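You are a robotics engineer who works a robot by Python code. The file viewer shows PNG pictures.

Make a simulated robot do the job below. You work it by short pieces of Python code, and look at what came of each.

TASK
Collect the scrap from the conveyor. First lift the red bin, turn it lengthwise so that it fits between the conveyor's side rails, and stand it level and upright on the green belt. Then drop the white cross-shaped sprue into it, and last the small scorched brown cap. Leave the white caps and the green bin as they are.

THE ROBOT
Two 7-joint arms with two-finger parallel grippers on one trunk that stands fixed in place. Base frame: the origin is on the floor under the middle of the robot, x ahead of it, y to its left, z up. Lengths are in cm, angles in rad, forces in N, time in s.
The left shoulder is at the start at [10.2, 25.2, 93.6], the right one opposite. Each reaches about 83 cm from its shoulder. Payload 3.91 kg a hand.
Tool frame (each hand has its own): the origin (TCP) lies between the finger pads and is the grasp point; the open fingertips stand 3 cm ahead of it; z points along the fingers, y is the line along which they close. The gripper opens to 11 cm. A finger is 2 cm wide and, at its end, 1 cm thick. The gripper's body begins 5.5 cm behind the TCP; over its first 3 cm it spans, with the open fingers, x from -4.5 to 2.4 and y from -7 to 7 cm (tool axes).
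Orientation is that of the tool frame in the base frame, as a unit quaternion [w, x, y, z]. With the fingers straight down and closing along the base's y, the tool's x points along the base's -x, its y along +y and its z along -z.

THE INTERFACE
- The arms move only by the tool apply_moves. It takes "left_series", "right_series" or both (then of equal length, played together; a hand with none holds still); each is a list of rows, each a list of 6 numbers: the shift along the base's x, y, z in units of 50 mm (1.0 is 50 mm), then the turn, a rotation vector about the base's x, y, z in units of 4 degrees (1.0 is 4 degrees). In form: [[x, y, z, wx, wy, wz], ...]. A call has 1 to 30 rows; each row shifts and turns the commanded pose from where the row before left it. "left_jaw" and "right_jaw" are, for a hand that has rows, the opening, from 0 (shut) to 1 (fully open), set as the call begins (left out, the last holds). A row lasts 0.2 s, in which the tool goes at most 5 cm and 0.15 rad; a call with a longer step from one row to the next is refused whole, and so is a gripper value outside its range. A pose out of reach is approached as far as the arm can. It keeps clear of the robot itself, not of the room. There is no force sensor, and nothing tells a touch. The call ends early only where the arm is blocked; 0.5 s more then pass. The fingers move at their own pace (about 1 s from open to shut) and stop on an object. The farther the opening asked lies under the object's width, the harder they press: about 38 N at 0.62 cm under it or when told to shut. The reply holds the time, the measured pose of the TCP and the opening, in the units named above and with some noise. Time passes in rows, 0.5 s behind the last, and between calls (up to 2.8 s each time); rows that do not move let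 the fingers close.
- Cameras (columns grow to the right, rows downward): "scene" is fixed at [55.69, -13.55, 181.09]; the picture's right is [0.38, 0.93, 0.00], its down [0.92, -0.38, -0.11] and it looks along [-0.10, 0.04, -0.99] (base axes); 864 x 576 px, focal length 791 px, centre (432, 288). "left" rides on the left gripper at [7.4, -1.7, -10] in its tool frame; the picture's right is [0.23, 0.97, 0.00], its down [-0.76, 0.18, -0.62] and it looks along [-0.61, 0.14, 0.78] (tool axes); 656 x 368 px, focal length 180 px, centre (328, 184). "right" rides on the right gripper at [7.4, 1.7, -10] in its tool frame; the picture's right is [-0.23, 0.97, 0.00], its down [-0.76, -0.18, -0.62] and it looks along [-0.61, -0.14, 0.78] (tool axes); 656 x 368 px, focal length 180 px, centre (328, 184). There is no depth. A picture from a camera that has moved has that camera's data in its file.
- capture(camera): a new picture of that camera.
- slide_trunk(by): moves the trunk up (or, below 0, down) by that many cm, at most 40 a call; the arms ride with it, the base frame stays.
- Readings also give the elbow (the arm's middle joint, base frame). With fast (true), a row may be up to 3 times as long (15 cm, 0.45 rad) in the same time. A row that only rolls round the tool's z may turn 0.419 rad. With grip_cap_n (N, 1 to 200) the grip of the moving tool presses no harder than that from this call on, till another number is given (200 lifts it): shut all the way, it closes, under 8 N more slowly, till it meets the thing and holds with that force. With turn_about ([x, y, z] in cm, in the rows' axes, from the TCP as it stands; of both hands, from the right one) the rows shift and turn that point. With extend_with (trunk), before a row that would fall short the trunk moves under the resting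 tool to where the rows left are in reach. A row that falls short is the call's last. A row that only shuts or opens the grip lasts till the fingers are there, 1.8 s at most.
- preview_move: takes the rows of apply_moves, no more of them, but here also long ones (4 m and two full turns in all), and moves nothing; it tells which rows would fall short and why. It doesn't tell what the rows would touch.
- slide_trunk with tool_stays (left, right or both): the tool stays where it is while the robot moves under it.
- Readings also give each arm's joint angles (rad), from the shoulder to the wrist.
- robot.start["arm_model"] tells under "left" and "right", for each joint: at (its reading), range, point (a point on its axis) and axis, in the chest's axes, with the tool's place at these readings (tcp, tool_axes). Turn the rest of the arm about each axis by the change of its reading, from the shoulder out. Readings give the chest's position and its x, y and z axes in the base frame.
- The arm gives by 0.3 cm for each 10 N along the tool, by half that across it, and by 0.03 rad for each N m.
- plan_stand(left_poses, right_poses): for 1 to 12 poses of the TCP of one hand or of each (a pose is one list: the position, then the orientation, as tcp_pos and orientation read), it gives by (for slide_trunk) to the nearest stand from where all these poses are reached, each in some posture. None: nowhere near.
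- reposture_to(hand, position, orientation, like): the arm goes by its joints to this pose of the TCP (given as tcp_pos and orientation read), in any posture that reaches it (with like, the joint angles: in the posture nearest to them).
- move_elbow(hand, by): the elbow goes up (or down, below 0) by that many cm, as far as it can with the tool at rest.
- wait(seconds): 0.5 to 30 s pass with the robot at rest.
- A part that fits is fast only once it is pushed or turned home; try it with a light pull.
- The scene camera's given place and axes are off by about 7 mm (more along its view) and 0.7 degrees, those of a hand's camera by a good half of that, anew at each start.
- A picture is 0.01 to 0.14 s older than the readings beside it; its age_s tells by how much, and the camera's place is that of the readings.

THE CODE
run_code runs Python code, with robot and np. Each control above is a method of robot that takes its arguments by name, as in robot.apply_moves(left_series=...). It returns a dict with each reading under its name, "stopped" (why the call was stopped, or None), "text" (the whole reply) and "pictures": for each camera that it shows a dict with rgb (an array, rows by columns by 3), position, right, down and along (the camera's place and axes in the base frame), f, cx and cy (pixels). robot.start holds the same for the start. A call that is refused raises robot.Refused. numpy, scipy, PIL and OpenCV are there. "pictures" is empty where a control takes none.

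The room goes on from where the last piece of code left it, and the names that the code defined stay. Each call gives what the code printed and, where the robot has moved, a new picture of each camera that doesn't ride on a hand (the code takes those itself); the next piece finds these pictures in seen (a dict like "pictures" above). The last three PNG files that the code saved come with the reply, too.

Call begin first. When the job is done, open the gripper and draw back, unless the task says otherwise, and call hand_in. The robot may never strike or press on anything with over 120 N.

Request:
begin()

```text
The code runs in /workdir/runs/start0.
t: 0.0
left_tcp_pos: [31.43, 35.49, 64.73]
left_orientation: [-0.001, 0.001, 1.0, -0.001]
left_opening: 11.0
left_joint angles: [0.206, 1.473, 0.086, 2.51, -1.943, 1.415, -2.201]
left_elbow: [11.48, 58.31, 89.87]
right_tcp_pos: [49.7, 4.49, 71.72]
right_orientation: [-0.001, 0.001, 1.0, 0.0]
right_opening: 10.98
right_joint angles: [1.859, 0.045, -1.19, 1.576, -1.99, 1.906, -1.759]
right_elbow: [41.45, -23.99, 81.78]
trunk travel left (down, up): [-19.6, 31.8]
chest position: [8.74, -0.05, 94.9]
chest axes: [[0.7749, -0.0003, -0.6321], [0.0004, 1.0, 0.0], [0.6321, -0.0003, 0.7749]]
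at 0 s; pictures: scene
```

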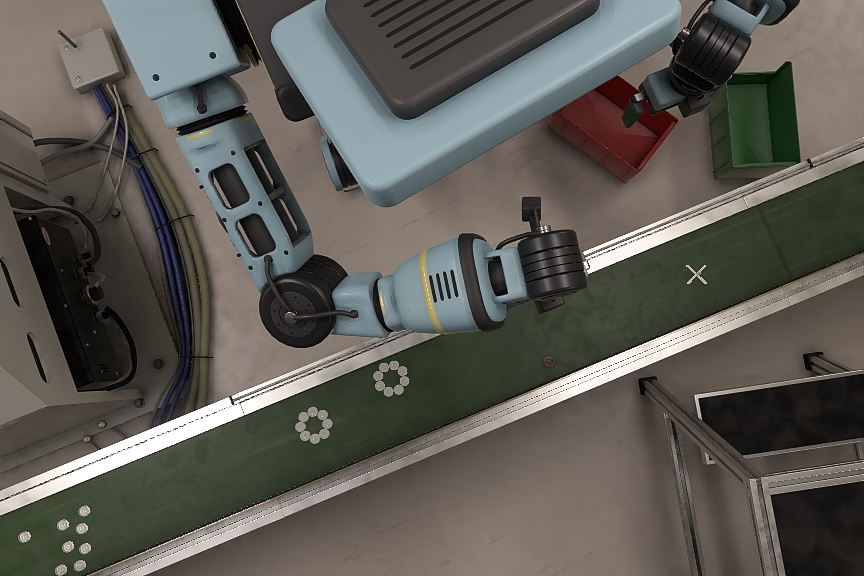

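```python
from PIL import Image
import json
print({k:(v if k not in('pictures','text') else None) for k,v in robot.start.items()})
def save(p,name,scale=1):
    im=Image.fromarray(p['rgb'])
    if scale!=1: im=im.resize((int(im.width*scale),int(im.height*scale)),Image.LANCZOS)
    im.save(name)
S0=robot.start['pictures']['scene']
print({k:v for k,v in S0.items() if k!='rgb'})
r=robot.capture(camera='left'); L0=r['pictures']['left']; save(L0,'l.png',2); print({k:v for k,v in L0.items() if k!='rgb'})
r=robot.capture(camera='right'); R0=r['pictures']['right']; save(R0,'r.png',2);print({k:v for k,v in R0.items() if k!='rgb'})
Image.fromarray(S0['rgb'][0:300,500:864]).resize((1456,1200),Image.LANCZOS).save('s.png')
print(r['text'])
```

```text
{'stopped': None, 'text': None, 't': 0.0, 'left_tcp_pos': [31.43, 35.49, 64.73], 'left_orientation': [-0.001, 0.001, 1.0, -0.001], 'left_opening': 11.0, 'left_joint angles': [0.206, 1.473, 0.086, 2.51, -1.943, 1.415, -2.201], 'left_elbow': [11.48, 58.31, 89.87], 'right_tcp_pos': [49.7, 4.49, 71.72], 'right_orientation': [-0.001, 0.001, 1.0, 0.0], 'right_opening': 10.98, 'right_joint angles': [1.859, 0.045, -1.19, 1.576, -1.99, 1.906, -1.759], 'right_elbow': [41.45, -23.99, 81.78], 'trunk travel left (down, up)': [-19.6, 31.8], 'chest position': [8.74, -0.05, 94.9], 'chest axes': [[0.7749, -0.0003, -0.6321], [0.0004, 1.0, 0.0], [0.6321, -0.0003, 0.7749]], 'pictures': None, 'arm_model': {'left': {'at': [0.20577, 1.47236, 0.08552, 2.50996, -1.94238, 1.41459, -2.20156], 'range': [[-1.15192, 2.96706], [-0.40143, 2.56563], [-2.56563, 2.56563], [0.03491, 2.51327], [-2.86234, 2.86234], [-2.00713, 2.00713], [-3.00197, 3.00197]], 'point': [[2.0, 18.2, 0.0], [2.0, 25.2, 0.0], [2.2, 35.14, -0.96], [5.54, 58.34, -2.34], [13.3, 52.28, 0.61], [24.77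, 35.6, 5.77], [28.24, 35.6, 1.5]], 'axis': [[0.0, -1.0, 0.0], [0.9789, 0.0, 0.2044], [-0.0201, -0.9952, 0.0962], [0.2862, -0.0979, -0.9531], [-0.5494, 0.7982, -0.247], [0.6275, 0.5893, 0.5088], [-0.6304, 0.0011, 0.7762]], 'slides': [False, False, False, False, False, False, False], 'tcp': [36.75, 35.58, -8.98], 'tool_axes': [[-0.7762, 0.0005, -0.6304], [0.0011, 1.0, -0.0005], [0.6304, -0.0011, -0.7762]]}, 'right': {'at': [1.8586, 0.04555, -1.18962, 1.57656, -1.98933, 1.90607, -1.75912], 'range': [[-1.15192, 2.96706], [-0.40143, 2.56563], [-2.56563, 2.56563], [0.03491, 2.51327], [-2.86234, 2.86234], [-2.00713, 2.00713], [-3.00197, 3.00197]], 'point': [[2.0, -18.2, 0.0], [2.0, -25.2, 0.0], [11.56, -25.66, 2.83], [33.68, -23.94, 10.54], [35.86, -14.94, 15.01], [34.39, 4.44, 22.67], [37.86, 4.44, 18.41]], 'axis': [[0.0, -1.0, 0.0], [0.2839, 0.0, -0.9589], [0.9579, -0.0456, 0.2836], [-0.2798, -0.3716, 0.8853], [-0.0706, 0.9275, 0.367], [-0.7611, 0.1878, -0.6209], [0.6321, 0.0, -0.7749]], 'slides': [False, False, False, False, False, False, False], 'tcp': [46.4, 4.44, 7.95], 'tool_axes': [[-0.7749, 0.0006, -0.6321], [0.0005, 1.0, 0.0004], [0.6321, 0.0, -0.7749]]}}}
{'position': array([ 55.69, -13.55, 181.09]), 'right': array([0.378 , 0.9258, 0.    ]), 'down': array([ 0.9207, -0.3759, -0.1052]), 'along': array([-0.0974,  0.0398, -0.9945]), 'f': 791.3, 'cx': 432.0, 'cy': 288.0, 'age_s': 0.109}
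{'position': array([24.  , 33.95, 74.68]), 'right': array([-0.2272,  0.9738, -0.    ]), 'down': array([0.7622, 0.1778, 0.6224]), 'along': array([ 0.6062,  0.1414, -0.7826]), 'f': 180.2, 'cx': 328.0, 'cy': 184.0, 'age_s': 0.038}
{'position': array([42.34,  6.12, 81.68]), 'right': array([0.2283, 0.9736, 0.    ]), 'down': array([ 0.7616, -0.1786,  0.623 ]), 'along': array([ 0.6065, -0.1422, -0.7823]), 'f': 180.2, 'cx': 328.0, 'cy': 184.0, 'age_s': 0.024}
taken
at 0 s; pictures: l.png, r.png, s.png
```

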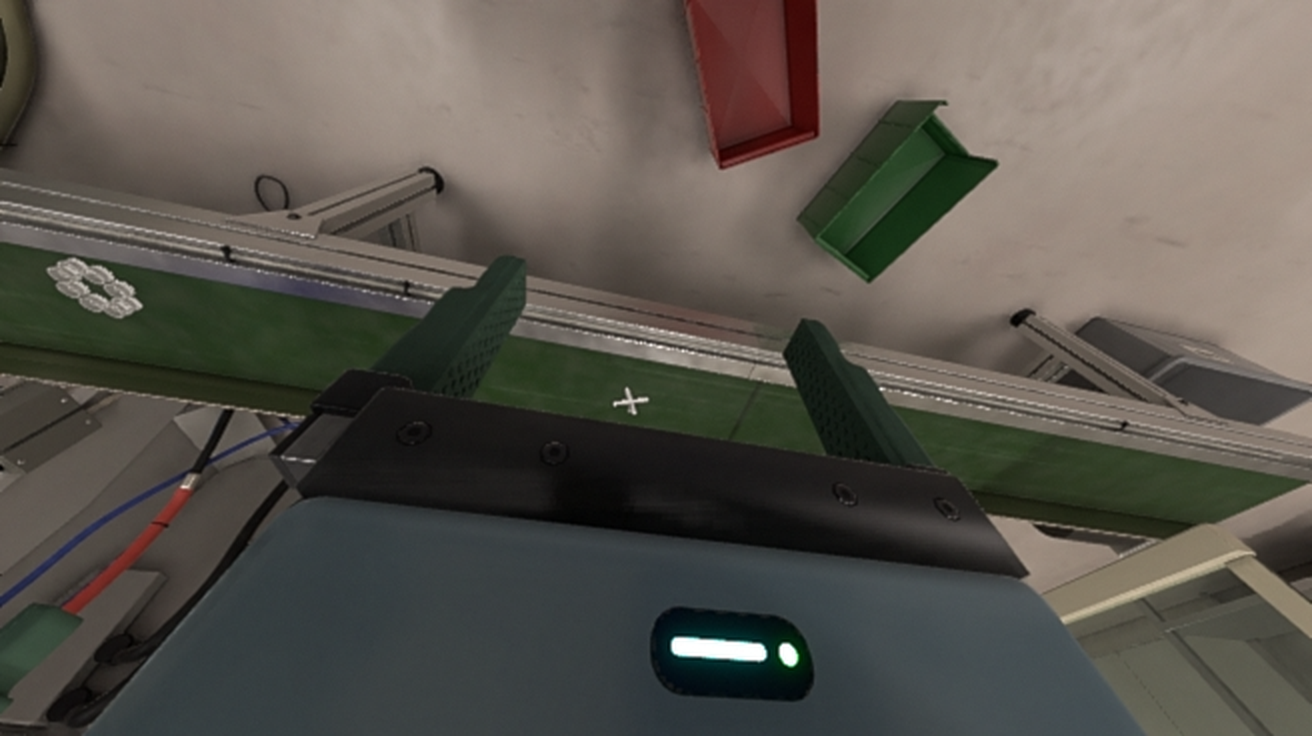

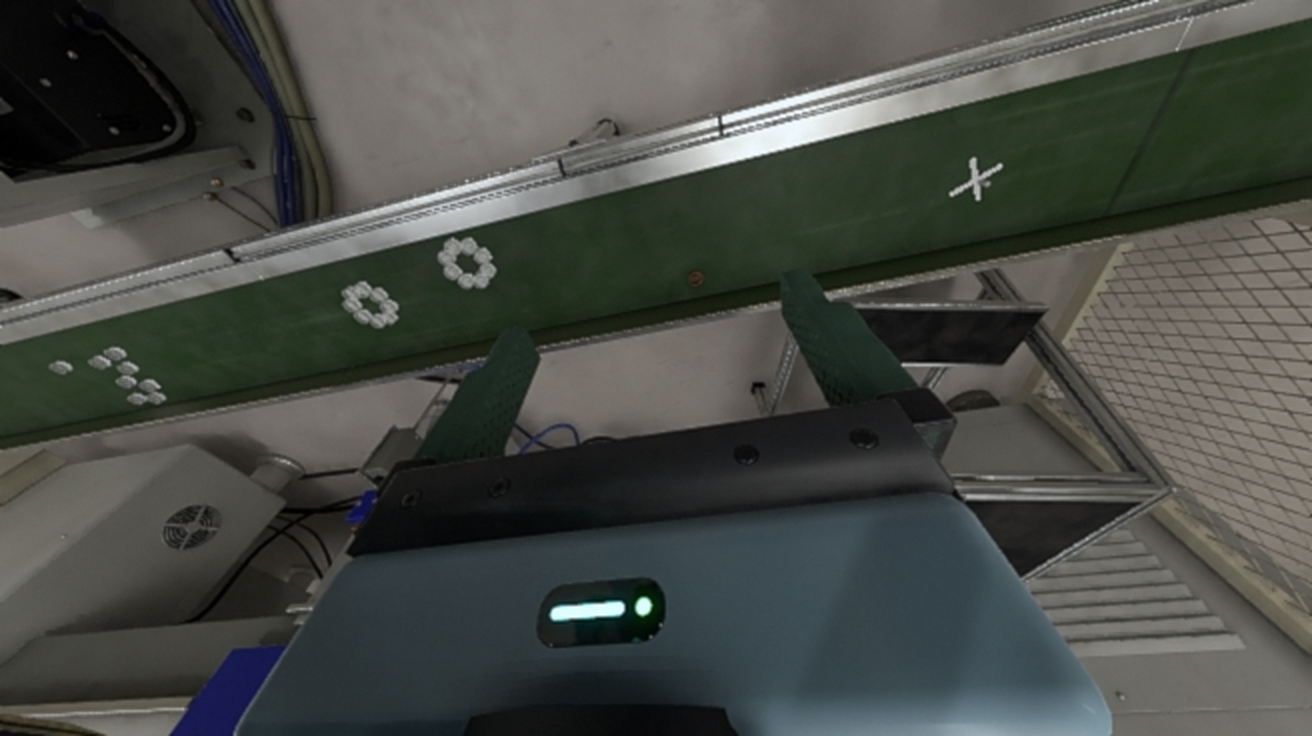

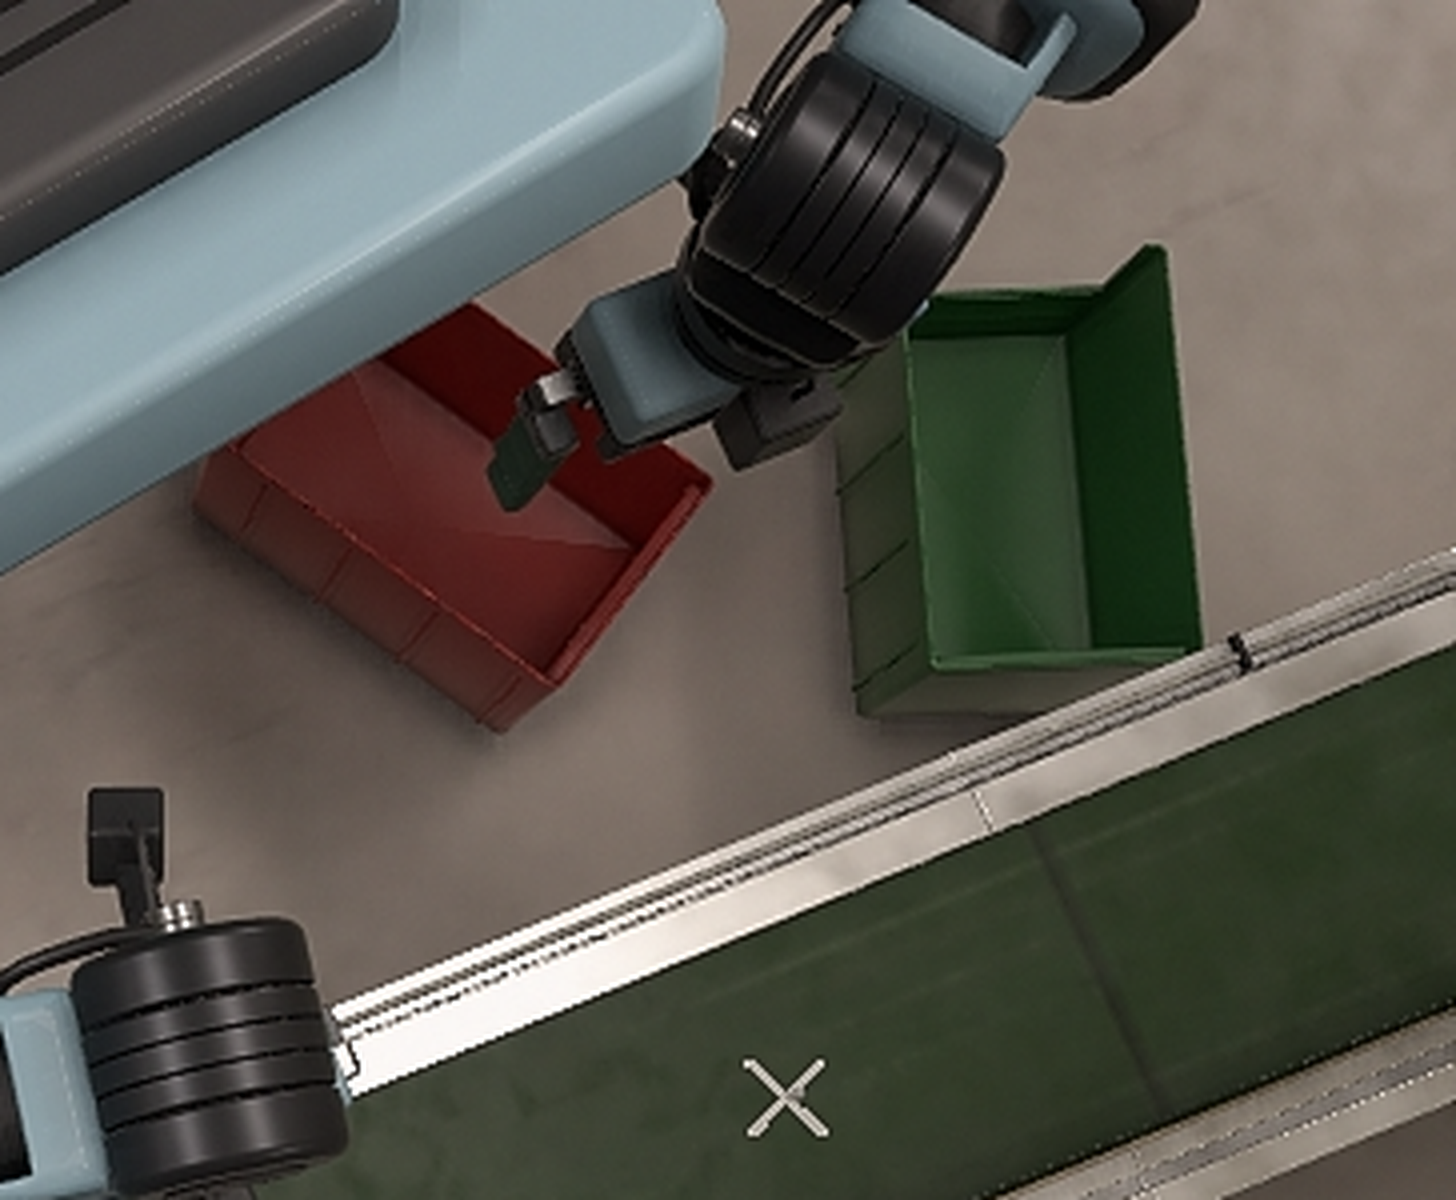

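```python
def ray(p,u,v):
    d=np.array(p['along'])+np.array(p['right'])*(u-p['cx'])/p['f']+np.array(p['down'])*(v-p['cy'])/p['f']
    return np.array(p['position'],float),d/np.linalg.norm(d)
def tri(*obs):
    A=np.zeros((3,3));b=np.zeros(3);rs=[]
    for p,u,v in obs:
        o,d=ray(p,u,v);M=np.eye(3)-np.outer(d,d);A+=M;b+=M@o;rs.append((o,M))
    x=np.linalg.solve(A,b)
    return x.round(2),[round(float(np.linalg.norm(M@(x-o))),2) for o,M in rs]
def onz(p,u,v,z):
    o,d=ray(p,u,v);return (o+d*(z-o[2])/d[2]).round(2)
def proj(p,X):
    d=np.array(X,float)-p['position'];z=d@p['along']
    return np.array([p['cx']+p['f']*(d@p['right'])/z,p['cy']+p['f']*(d@p['down'])/z])
print('sprue',tri((S0,696.5,274.5),(L0,315,200.5),(R0,488,89)))
print('sprue',tri((L0,315,200.5),(R0,488,89)))
print('cap',tri((S0,549,361),(R0,348,139)))
print('ring',tri((S0,391.5,378.5),(R0,233.5,131.5),(L0,47,144)))
print('ring2',tri((S0,314,425),(R0,185,152)))
print('red top corners',tri((S0,500+555/4,686/4),(L0,722/2,168/2)),tri((S0,500+712/4,482/4),(L0,818/2,136/2)))
print('green',tri((S0,500+932/4,668/4),(L0,815/2,236/2)),tri((S0,500+1160/4,245/4),(L0,997/2,163/2)))
print('red floor',onz(S0,500+497/4,733/4,0),onz(S0,500+193/4,505/4,0))
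```

```text
sprue (array([57.88, 37.77, 38.88]), [0.45, 0.52, 0.24])
sprue (array([58.42, 38.19, 38.34]), [0.22, 0.22])
cap (array([61.81,  6.48, 40.24]), [0.11, 0.11])
ring (array([ 54.17, -20.51,  39.23]), [0.19, 0.2, 0.25])
ring2 (array([ 56.43, -36.57,  38.49]), [0.06, 0.06])
red top corners (array([32.15, 46.62,  7.68]), [0.51, 0.51]) (array([24.68, 59.38,  8.4 ]), [0.56, 0.56])
green (array([38.92, 66.51,  8.26]), [0.62, 0.62]) (array([22.15, 85.33, 13.41]), [0.55, 0.55])
red floor [32.15 44.53  0.  ] [12.87 33.47  0.  ]
at 0 s; pictures: none, as the robot has not moved
```

```python
from scipy.spatial.transform import Rotation as Rot
def q2R(q): return Rot.from_quat([q[1],q[2],q[3],q[0]])
def R2q(R):
    q=R.as_quat(); return [float(q[3]),float(q[0]),float(q[1]),float(q[2])]
DOWN=q2R([0,0,1,0])
def ori(yaw=0,pitch=0,roll=0):
    # degrees; pitch about base y (before yaw), roll about base x (before yaw)
    return Rot.from_euler('z',yaw,degrees=True)*Rot.from_euler('y',pitch,degrees=True)*Rot.from_euler('x',roll,degrees=True)*DOWN
ST=dict(robot.start)
def upd(r):
    for k,v in r.items():
        if k not in('pictures','text'): ST[k]=v
    return r
def pose(h): return np.array(ST[h+'_tcp_pos'],float),q2R(ST[h+'_orientation'])
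def rows_to(h,pos=None,R=None,step=3.0,astep=0.1,frm=None):
    p0,R0_=frm if frm is not None else pose(h)
    dp=np.zeros(3) if pos is None else np.array(pos,float)-p0
    rv=np.zeros(3) if R is None else (R*R0_.inv()).as_rotvec()
    n=int(max(1,np.ceil(np.linalg.norm(dp)/step),np.ceil(np.linalg.norm(rv)/astep)))
    return [list(map(float,np.r_[dp/n/5,np.degrees(rv)/n/4]))]*n
def show(h):
    p,R=pose(h)
    print(h,'t',ST['t'],'pos',p,'ypr',(R*DOWN.inv()).as_euler('ZYX',degrees=True).round(1),'open',ST[h+'_opening'],'elbow',ST[h+'_elbow'],'q',ST[h+'_joint angles'])
def go(h,pos=None,R=None,jaw=None,step=3.0,astep=0.1,quiet=False,**kw):
    rows=rows_to(h,pos,R,step,astep)
    while rows:
        a={h+'_series':rows[:30]}; rows=rows[30:]
        if jaw is not None: a[h+'_jaw']=jaw
        r=upd(robot.apply_moves(**a,**kw))
        if r['stopped']:
            print('STOPPED',r['stopped']); break
    if not quiet: show(h)
    return r
def prev(h,*wps):
    frm=pose(h);rows=[]
    for pos,R in wps:
        pos=frm[0] if pos is None else np.array(pos,float); R=frm[1] if R is None else R
        rows+=rows_to(h,pos,R,step=10,astep=0.4,frm=frm);frm=(pos,R)
    r=robot.preview_move(**{h+'_series':rows});print(len(rows),r['text']);return r
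def cap(c,name=None,scale=2):
    r=upd(robot.capture(camera=c));p=r['pictures'][c]
    if name: save(p,name,scale)
    return p
for uv in [(600,272),(700,229),(800,186),(300,395),(100,480),(600,358),(700,313),(800,269),(300,485),(150,548)]:
    print(uv,onz(S0,*uv,39))
print('wheel',onz(S0,345,185,0),onz(S0,330,150,10))
prev('left',([28,42,55],ori(0,25)))
```

```text
(600, 272) [50.57 21.38 39.  ]
(700, 229) [50.21 41.37 39.  ]
(800, 186) [49.85 61.6  39.  ]
(300, 395) [ 50.62 -36.86  39.  ]
(100, 480) [ 51.15 -74.82  39.  ]
(600, 358) [64.79 15.2  39.  ]
(700, 313) [64.19 35.08 39.  ]
(800, 269) [63.75 55.12 39.  ]
(300, 485) [ 65.26 -42.54  39.  ]
(150, 548) [ 65.41 -70.66  39.  ]
wheel [  7.91 -15.96   0.  ] [  1.94 -16.    10.  ]
2 every row is in reach
at 0 s; pictures: scene
```

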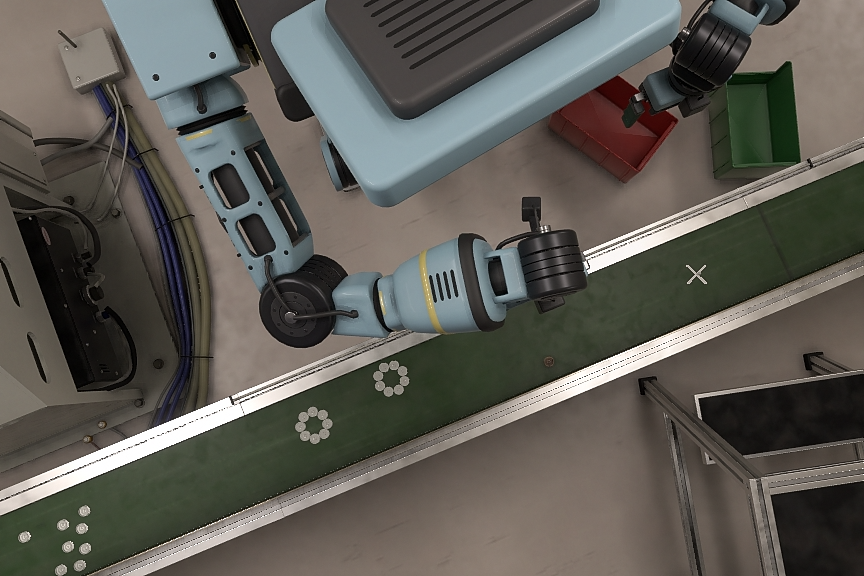

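```python
go('left',[28,42,52],ori(0,20))
L1=cap('left','l1.png')
go('left',[22,48,42],ori(0,15))
L2=cap('left','l2.png')
```

```text
left t 1.6 pos [28.08 42.17 51.94] ypr [ 0.  20.1  0. ] open 11.0 elbow [9.77, 56.53, 81.34] q [0.421, 1.234, -0.332, 2.058, -1.976, 1.529, -2.574]
left t 3.1 pos [21.92 48.   41.9 ] ypr [ 0.2 15.1  0. ] open 11.0 elbow [6.25, 55.91, 81.39] q [0.134, 1.229, -0.337, 1.838, -2.117, 1.091, -2.724]
at 3 s; pictures: scene, l1.png, l2.png
```

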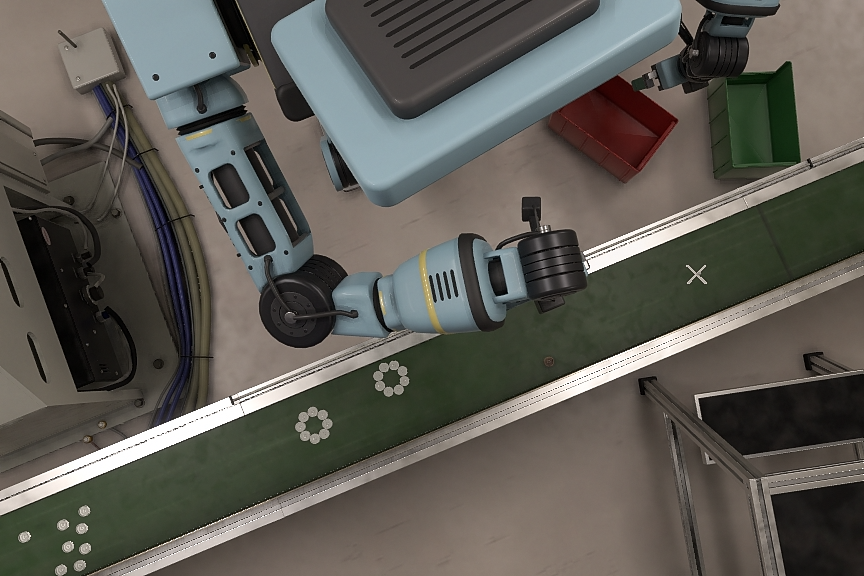

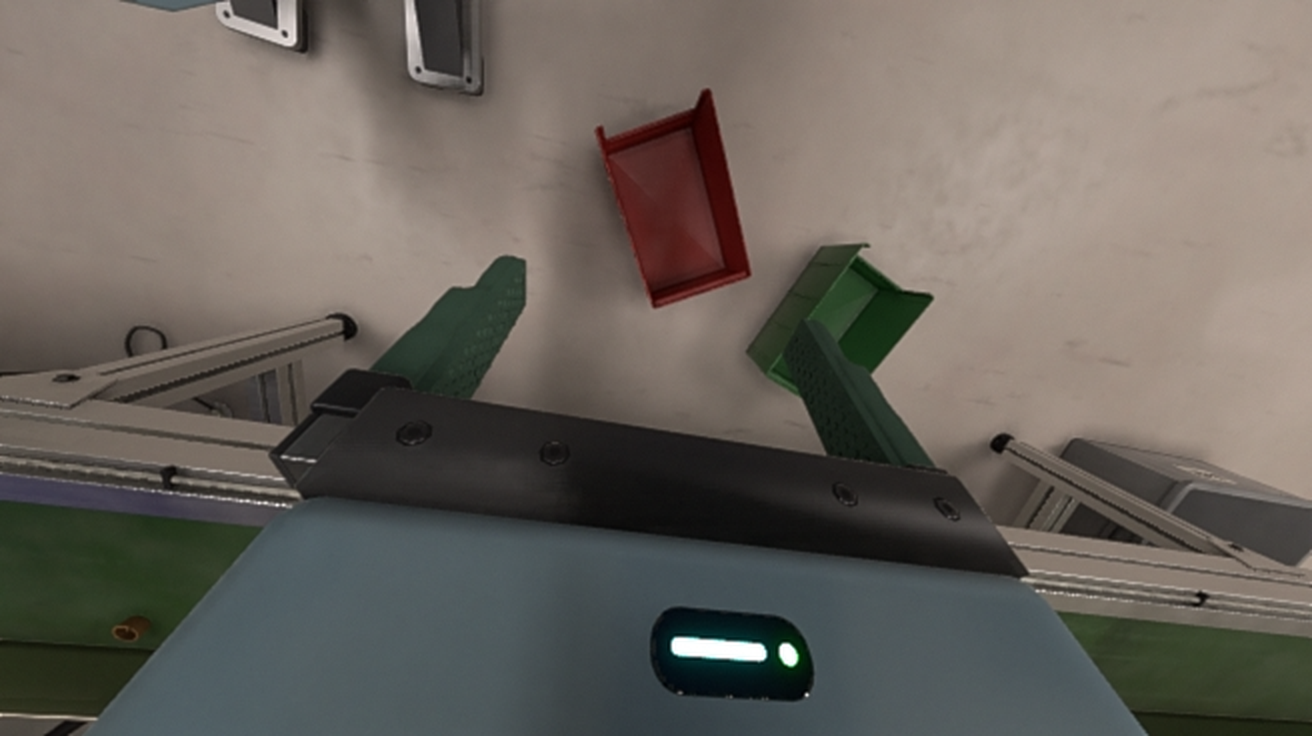

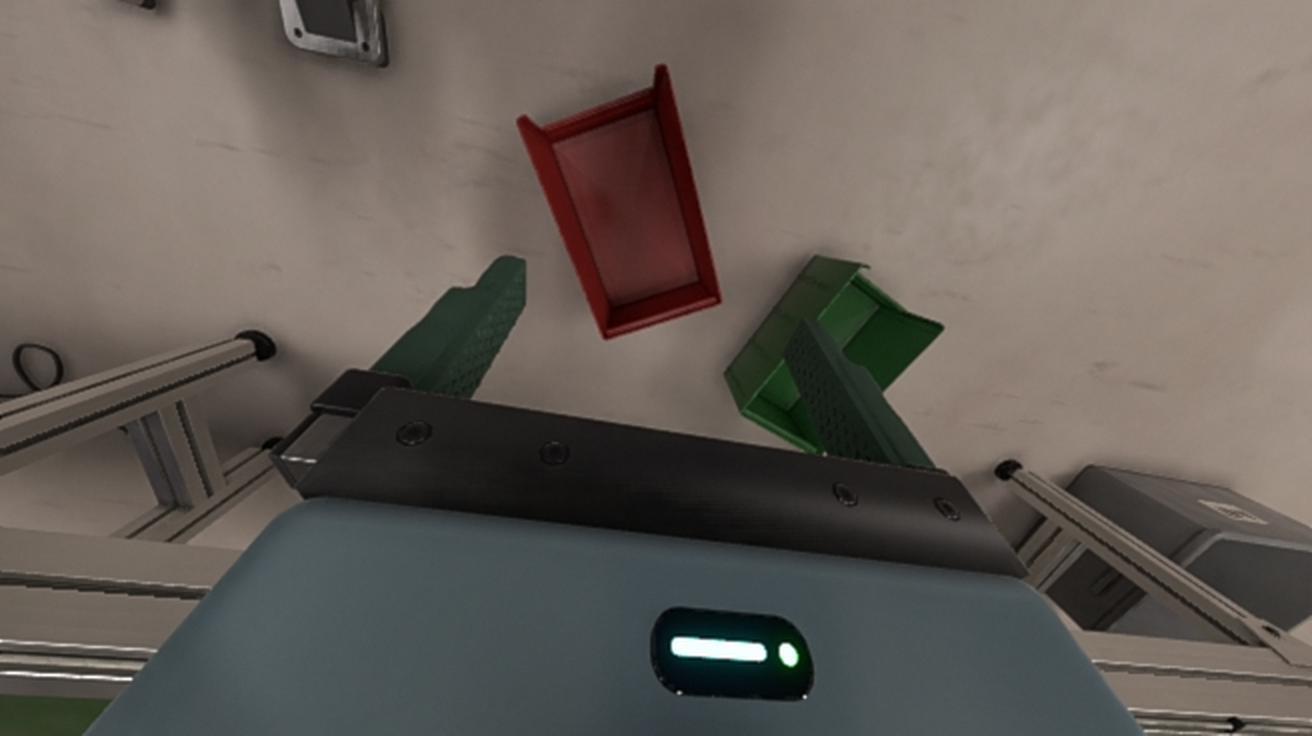

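```python
from PIL import ImageDraw
def crop(p,box,name,scale=6,grid=10,marks=None,gain=1.0):
    x0,y0,x1,y1=box
    a=np.clip(p['rgb'][y0:y1,x0:x1].astype(float)*gain,0,255).astype(np.uint8)
    im=Image.fromarray(a).resize(((x1-x0)*scale,(y1-y0)*scale),Image.BICUBIC)
    d=ImageDraw.Draw(im)
    if grid:
        for x in range((x0//grid+1)*grid,x1,grid):
            X=(x-x0)*scale; d.line([X,0,X,8],fill=(255,255,0)); d.text((X+2,8),str(x),fill=(255,255,0))
        for y in range((y0//grid+1)*grid,y1,grid):
            Y=(y-y0)*scale; d.line([0,Y,8,Y],fill=(255,255,0)); d.text((10,Y-4),str(y),fill=(255,255,0))
    if marks is not None:
        for X in marks:
            u,v=proj(p,X);U=(u-x0)*scale;V=(v-y0)*scale
            d.line([U-5,V,U+5,V],fill=(0,255,255));d.line([U,V-5,U,V+5],fill=(0,255,255))
    im.save(name)
S1=seen['scene']
crop(L1,(280,30,400,170),'a.png',7,gain=1.5)
crop(L2,(245,20,375,180),'b.png',6,gain=1.5)
crop(S1,(535,60,695,195),'c.png',7,gain=1.5)
```

```text
at 3 s; pictures: a.png, b.png, c.png
```

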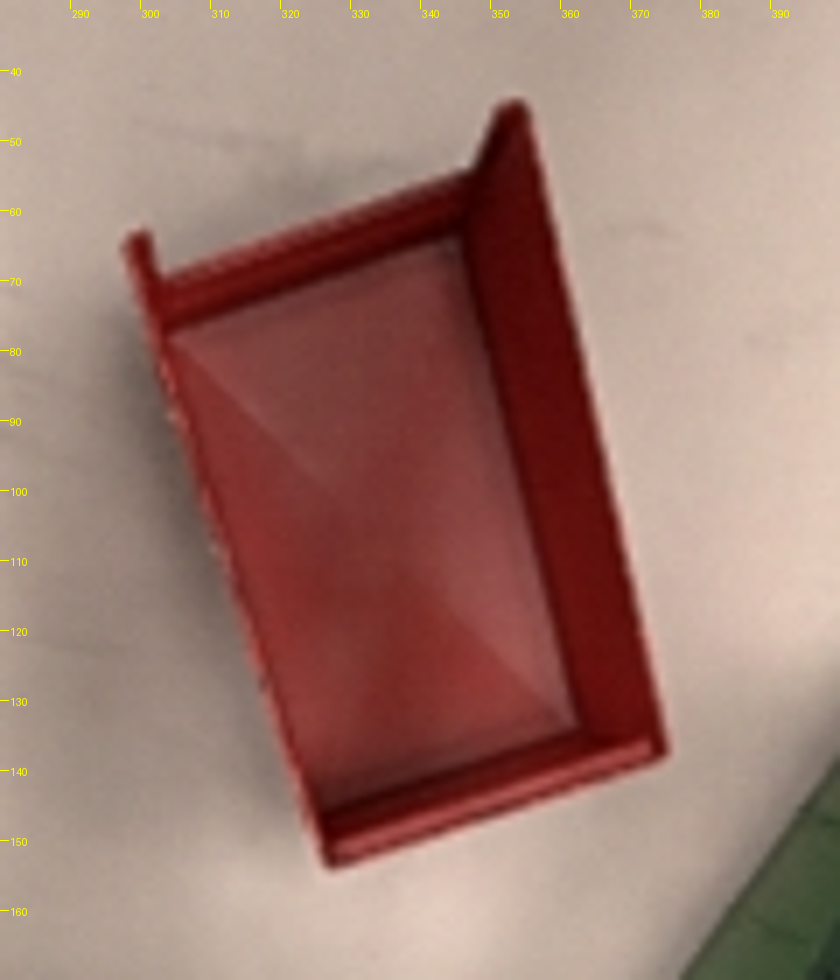

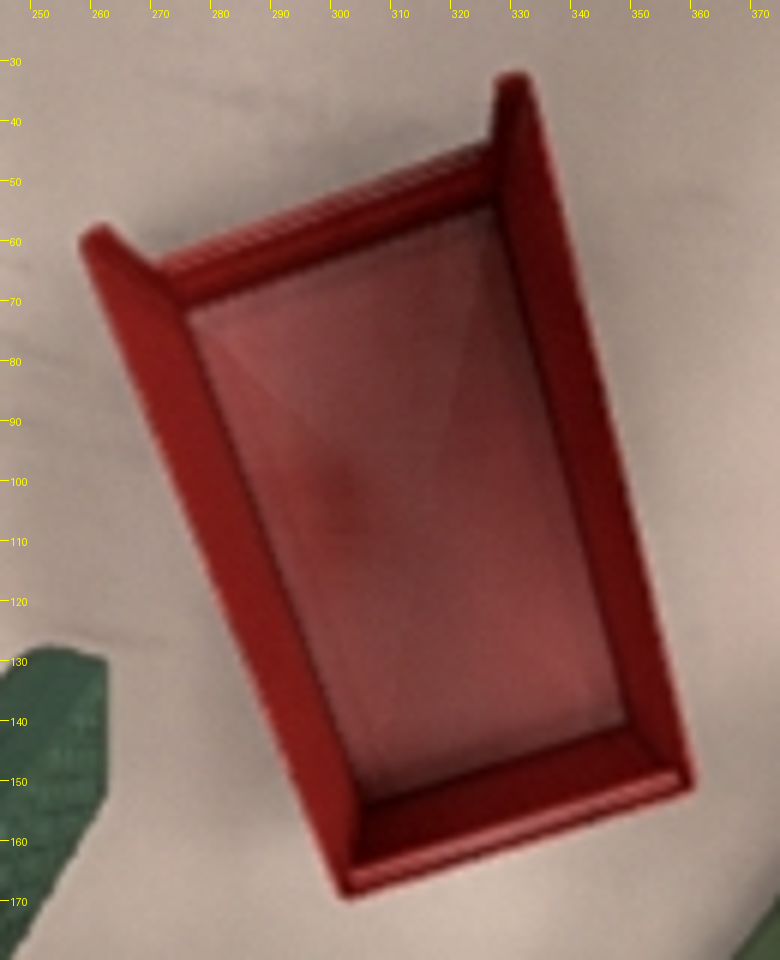

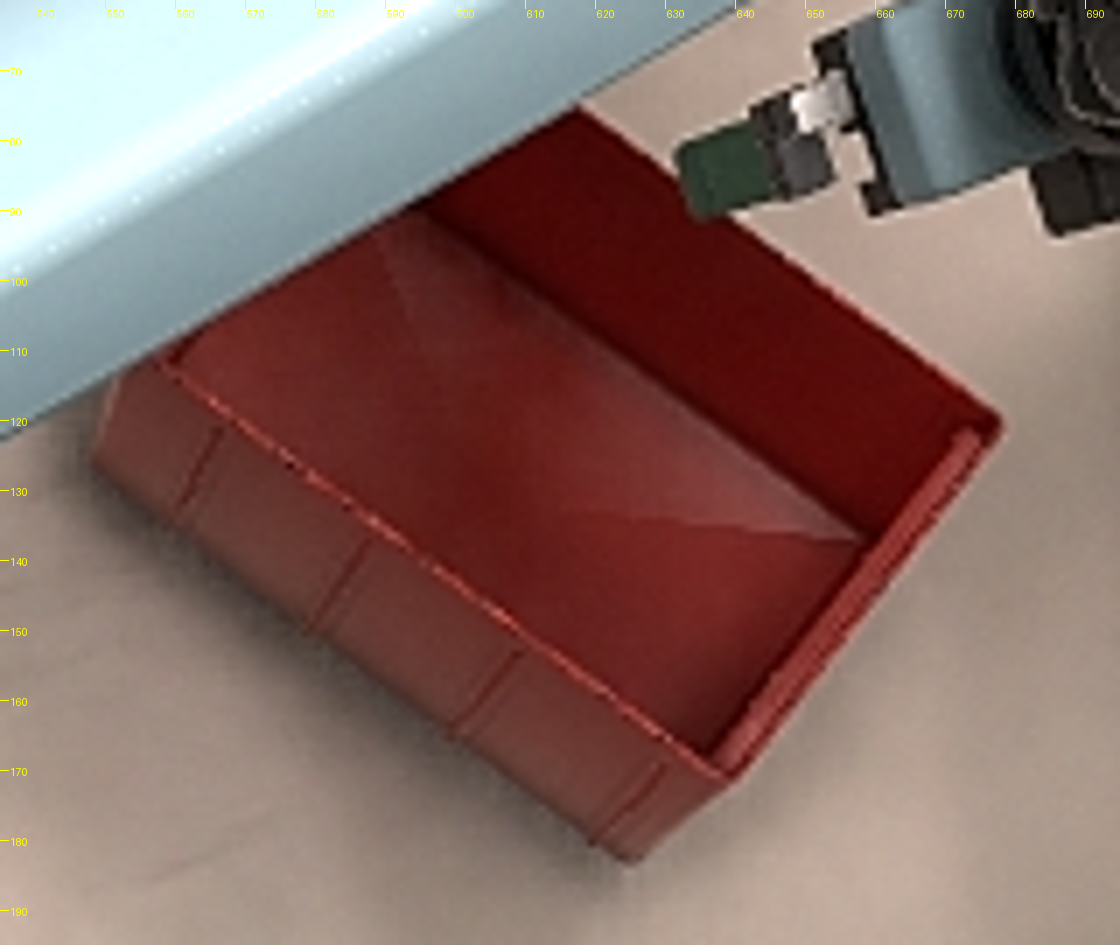

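```python
a=lambda x,y:(L1,280+x/7,30+y/7)
b=lambda x,y:(L2,245+x/6,20+y/6)
c=lambda x,y:(S1,535+x/7,60+y/7)
l0=lambda x,y:(L0,x/2,y/2)
print('back right top',tri(a(328,870),b(344,900)),tri(a(328,870),b(344,900),c(733,783),l0(721,169)))
print('back left top',tri(a(670,754),b(697,790)),tri(a(670,754),b(697,790),c(1005,425),l0(819,136)))
print('front right top',tri(a(124,243),b(80,240)))
print('front left top',tri(a(527,102),b(530,75)))
print('floor back left',tri(a(581,731),b(627,723)),tri(a(581,731),b(627,723),c(866,541)))
print('floor front left',tri(a(460,234),b(492,206)))
print('floor front right',tri(a(168,333),b(188,313)))
print('outer floor',onz(*c(632,866),0),onz(*c(92,458),0))
for z in (10,11,12,13):
    print(z,[onz(*o,z)[:2] for o in (b(344,900),b(697,790),b(80,240),b(530,75))])
```

```text
back right top (array([32.09, 45.83, 12.88]), [0.04, 0.04]) (array([32.47, 45.89, 10.73]), [0.21, 0.38, 0.6, 0.55])
back left top (array([24.74, 58.  , 13.96]), [0.02, 0.02]) (array([24.97, 58.82, 10.7 ]), [0.39, 0.39, 0.85, 0.47])
front right top (array([12.4 , 34.35, 13.12]), [0.04, 0.04])
front left top (array([ 5.38, 46.86, 13.85]), [0.05, 0.05])
floor back left (array([24.62, 57.41,  2.14]), [0.14, 0.14]) (array([24.86, 58.17, -2.47]), [0.64, 0.38, 0.75])
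floor front left (array([ 6.63, 46.58,  3.92]), [0.02, 0.02])
floor front right (array([12.51, 35.34,  1.53]), [0.05, 0.05])
outer floor [32.35 44.71  0.  ] [12.68 33.53  0.  ]
10 [array([33.12, 45.78]), array([25.48, 59.16]), array([12.06, 33.47]), array([ 4.27, 46.96])]
11 [array([32.76, 45.79]), array([25.29, 58.87]), array([12.18, 33.76]), array([ 4.57, 46.94])]
12 [array([32.39, 45.79]), array([25.1 , 58.57]), array([12.3 , 34.05]), array([ 4.87, 46.92])]
13 [array([32.03, 45.8 ]), array([24.92, 58.27]), array([12.42, 34.34]), array([ 5.17, 46.91])]
at 3 s; pictures: none, as the robot has not moved
```

```python
go('left',[30,48,62],ori(0,10))
L3=cap('left')
prev('left',([58,45,60],ori(0,15)),([57,45,58],ori(45,15)),([57,45,58],ori(90,10)))
go('left',[58,45,60],ori(0,15))
L4=cap('left','l1.png')
go('left',[57,42,58],ori(45,15))
L5=cap('left','l2.png')
go('left',[57,42,56],ori(90,10))
L6=cap('left','l3.png')
```

```text
left t 5.2 pos [29.91 48.09 62.07] ypr [-0.3 10.   0.1] open 11.0 elbow [17.58, 55.43, 106.18] q [0.34, 2.065, -0.511, 2.182, -1.492, 0.742, -2.66]
7 every row is in reach
left t 7.7 pos [58.04 44.97 60.06] ypr [ 0.1 14.7 -0.1] open 11.0 elbow [36.68, 45.95, 93.68] q [-0.798, 2.409, 0.773, 1.044, -1.042, 1.25, -3.023]
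left t 9.7 pos [56.98 41.85 57.96] ypr [45.4 14.8  0.3] open 11.0 elbow [35.04, 47.62, 93.97] q [-0.796, 2.347, 0.752, 1.162, -0.904, 1.087, -2.283]
left t 11.7 pos [57.16 41.88 55.99] ypr [89.8 10.2 -0. ] open 11.0 elbow [34.35, 48.8, 94.76] q [-0.735, 2.311, 0.62, 1.307, -0.911, 0.782, -1.489]
at 12 s; pictures: scene, l1.png, l2.png, l3.png
```

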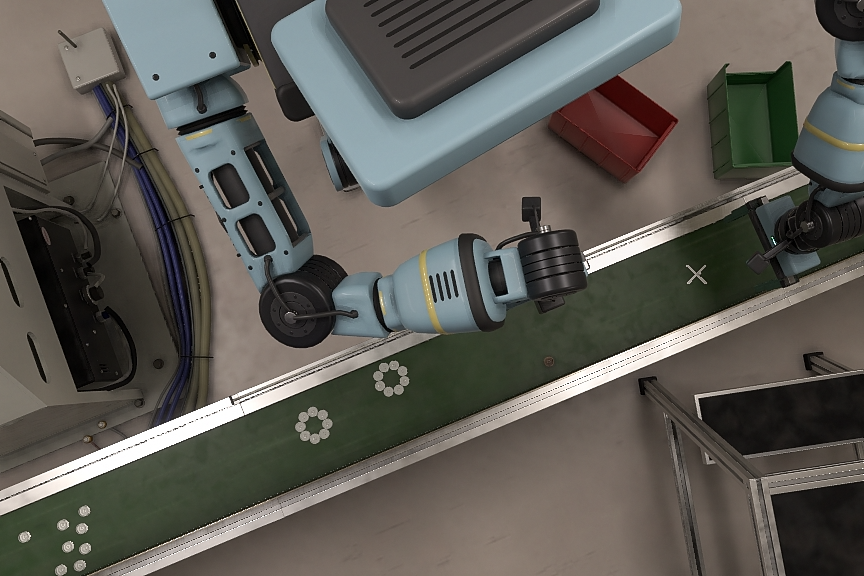

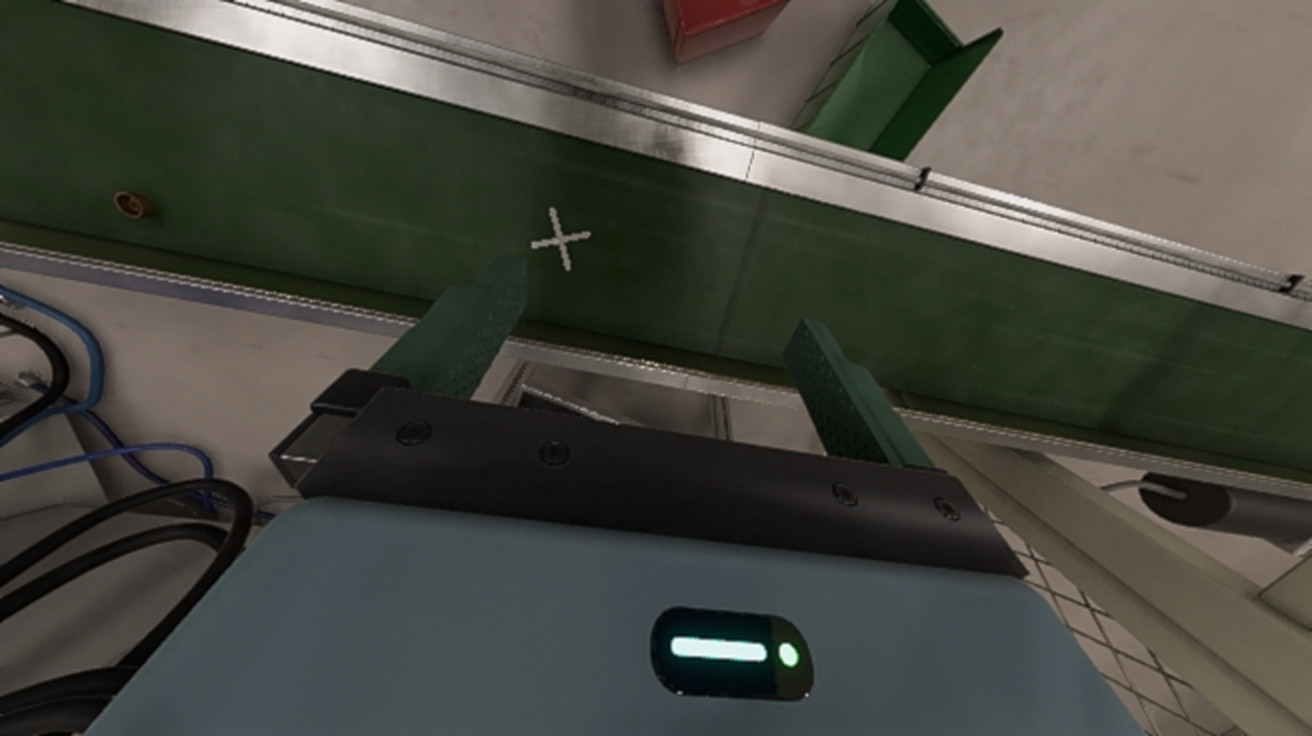

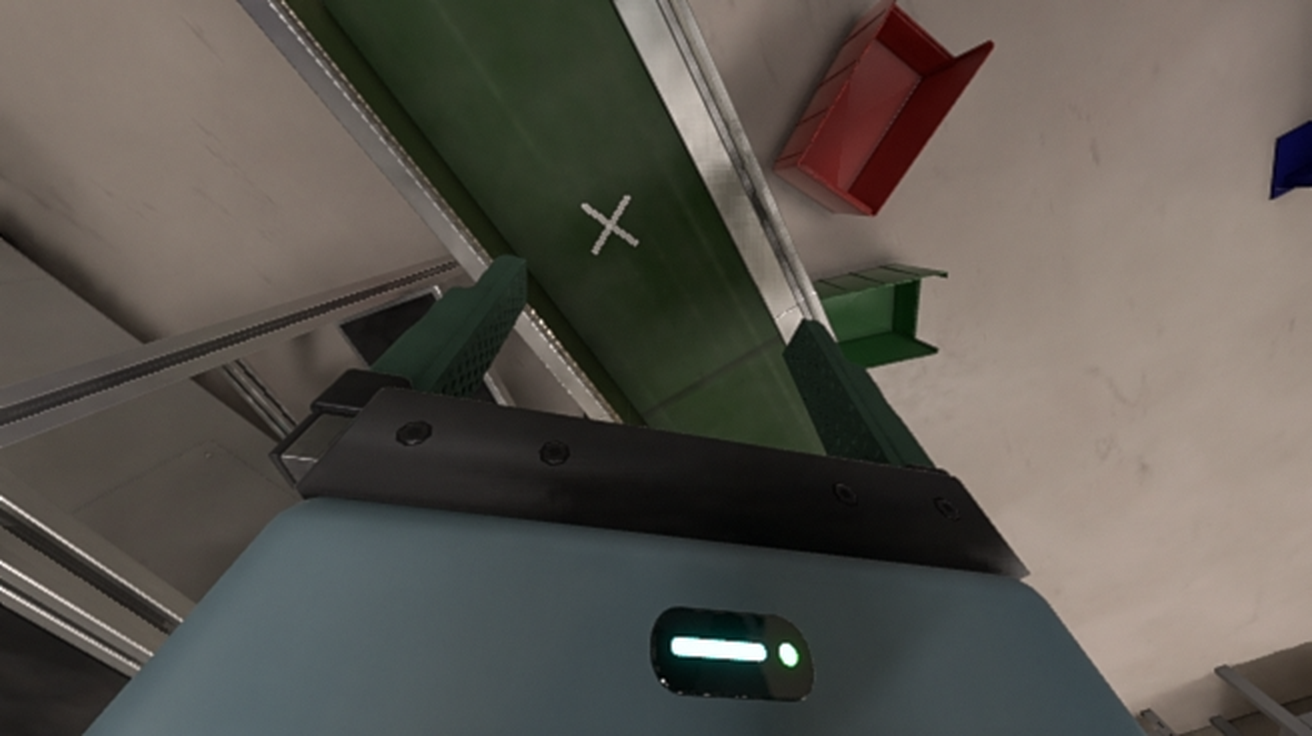

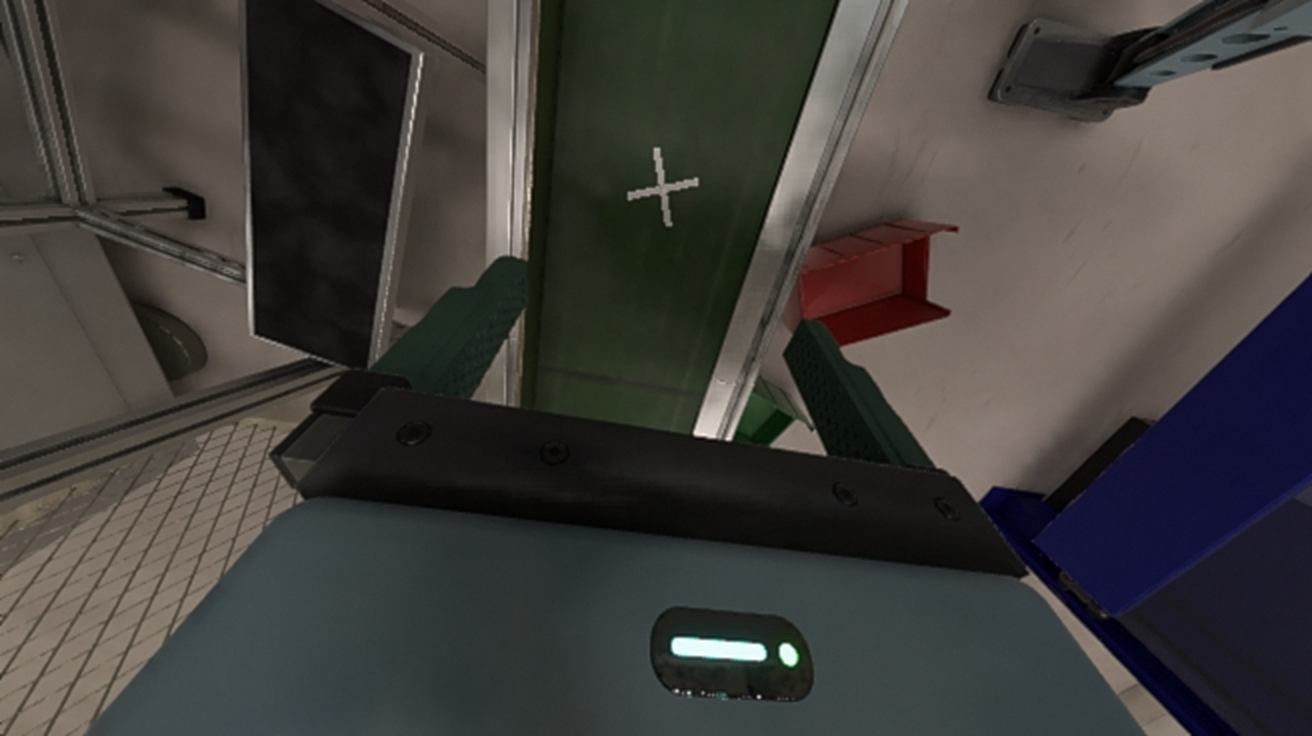

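```python
go('left',[64,46,53],ori(90,10))
L7=cap('left','l1.png')
go('left',[47,46,53],ori(90,10))
L8=cap('left','l2.png')
go('left',[57,42,54],ori(135,10))
L9=cap('left')
go('left',[56,38,54],ori(180,5))
L10=cap('left','l3.png')
```

```text
left t 12.8 pos [63.88 45.96 52.95] ypr [90.  10.3 -0.2] open 11.0 elbow [37.58, 43.12, 86.92] q [-1.056, 2.515, 0.822, 0.625, -0.689, 1.026, -1.836]
left t 14.5 pos [47.19 46.32 52.98] ypr [90.1  9.9 -0.2] open 11.0 elbow [27.61, 53.52, 95.41] q [-0.618, 2.089, 0.422, 1.587, -1.1, 0.618, -1.431]
left t 16.7 pos [56.98 41.77 54.04] ypr [135.2  10.1   0.4] open 11.0 elbow [35.31, 47.43, 96.25] q [-0.654, 2.386, 0.391, 1.414, -0.862, 0.494, -0.658]
left t 18.8 pos [55.82 38.13 53.91] ypr [179.8   4.8  -0.2] open 11.0 elbow [37.33, 44.59, 97.2] q [-0.646, 2.475, 0.407, 1.524, -1.248, 0.534, 0.588]
at 19 s; pictures: scene, l1.png, l2.png, l3.png
```

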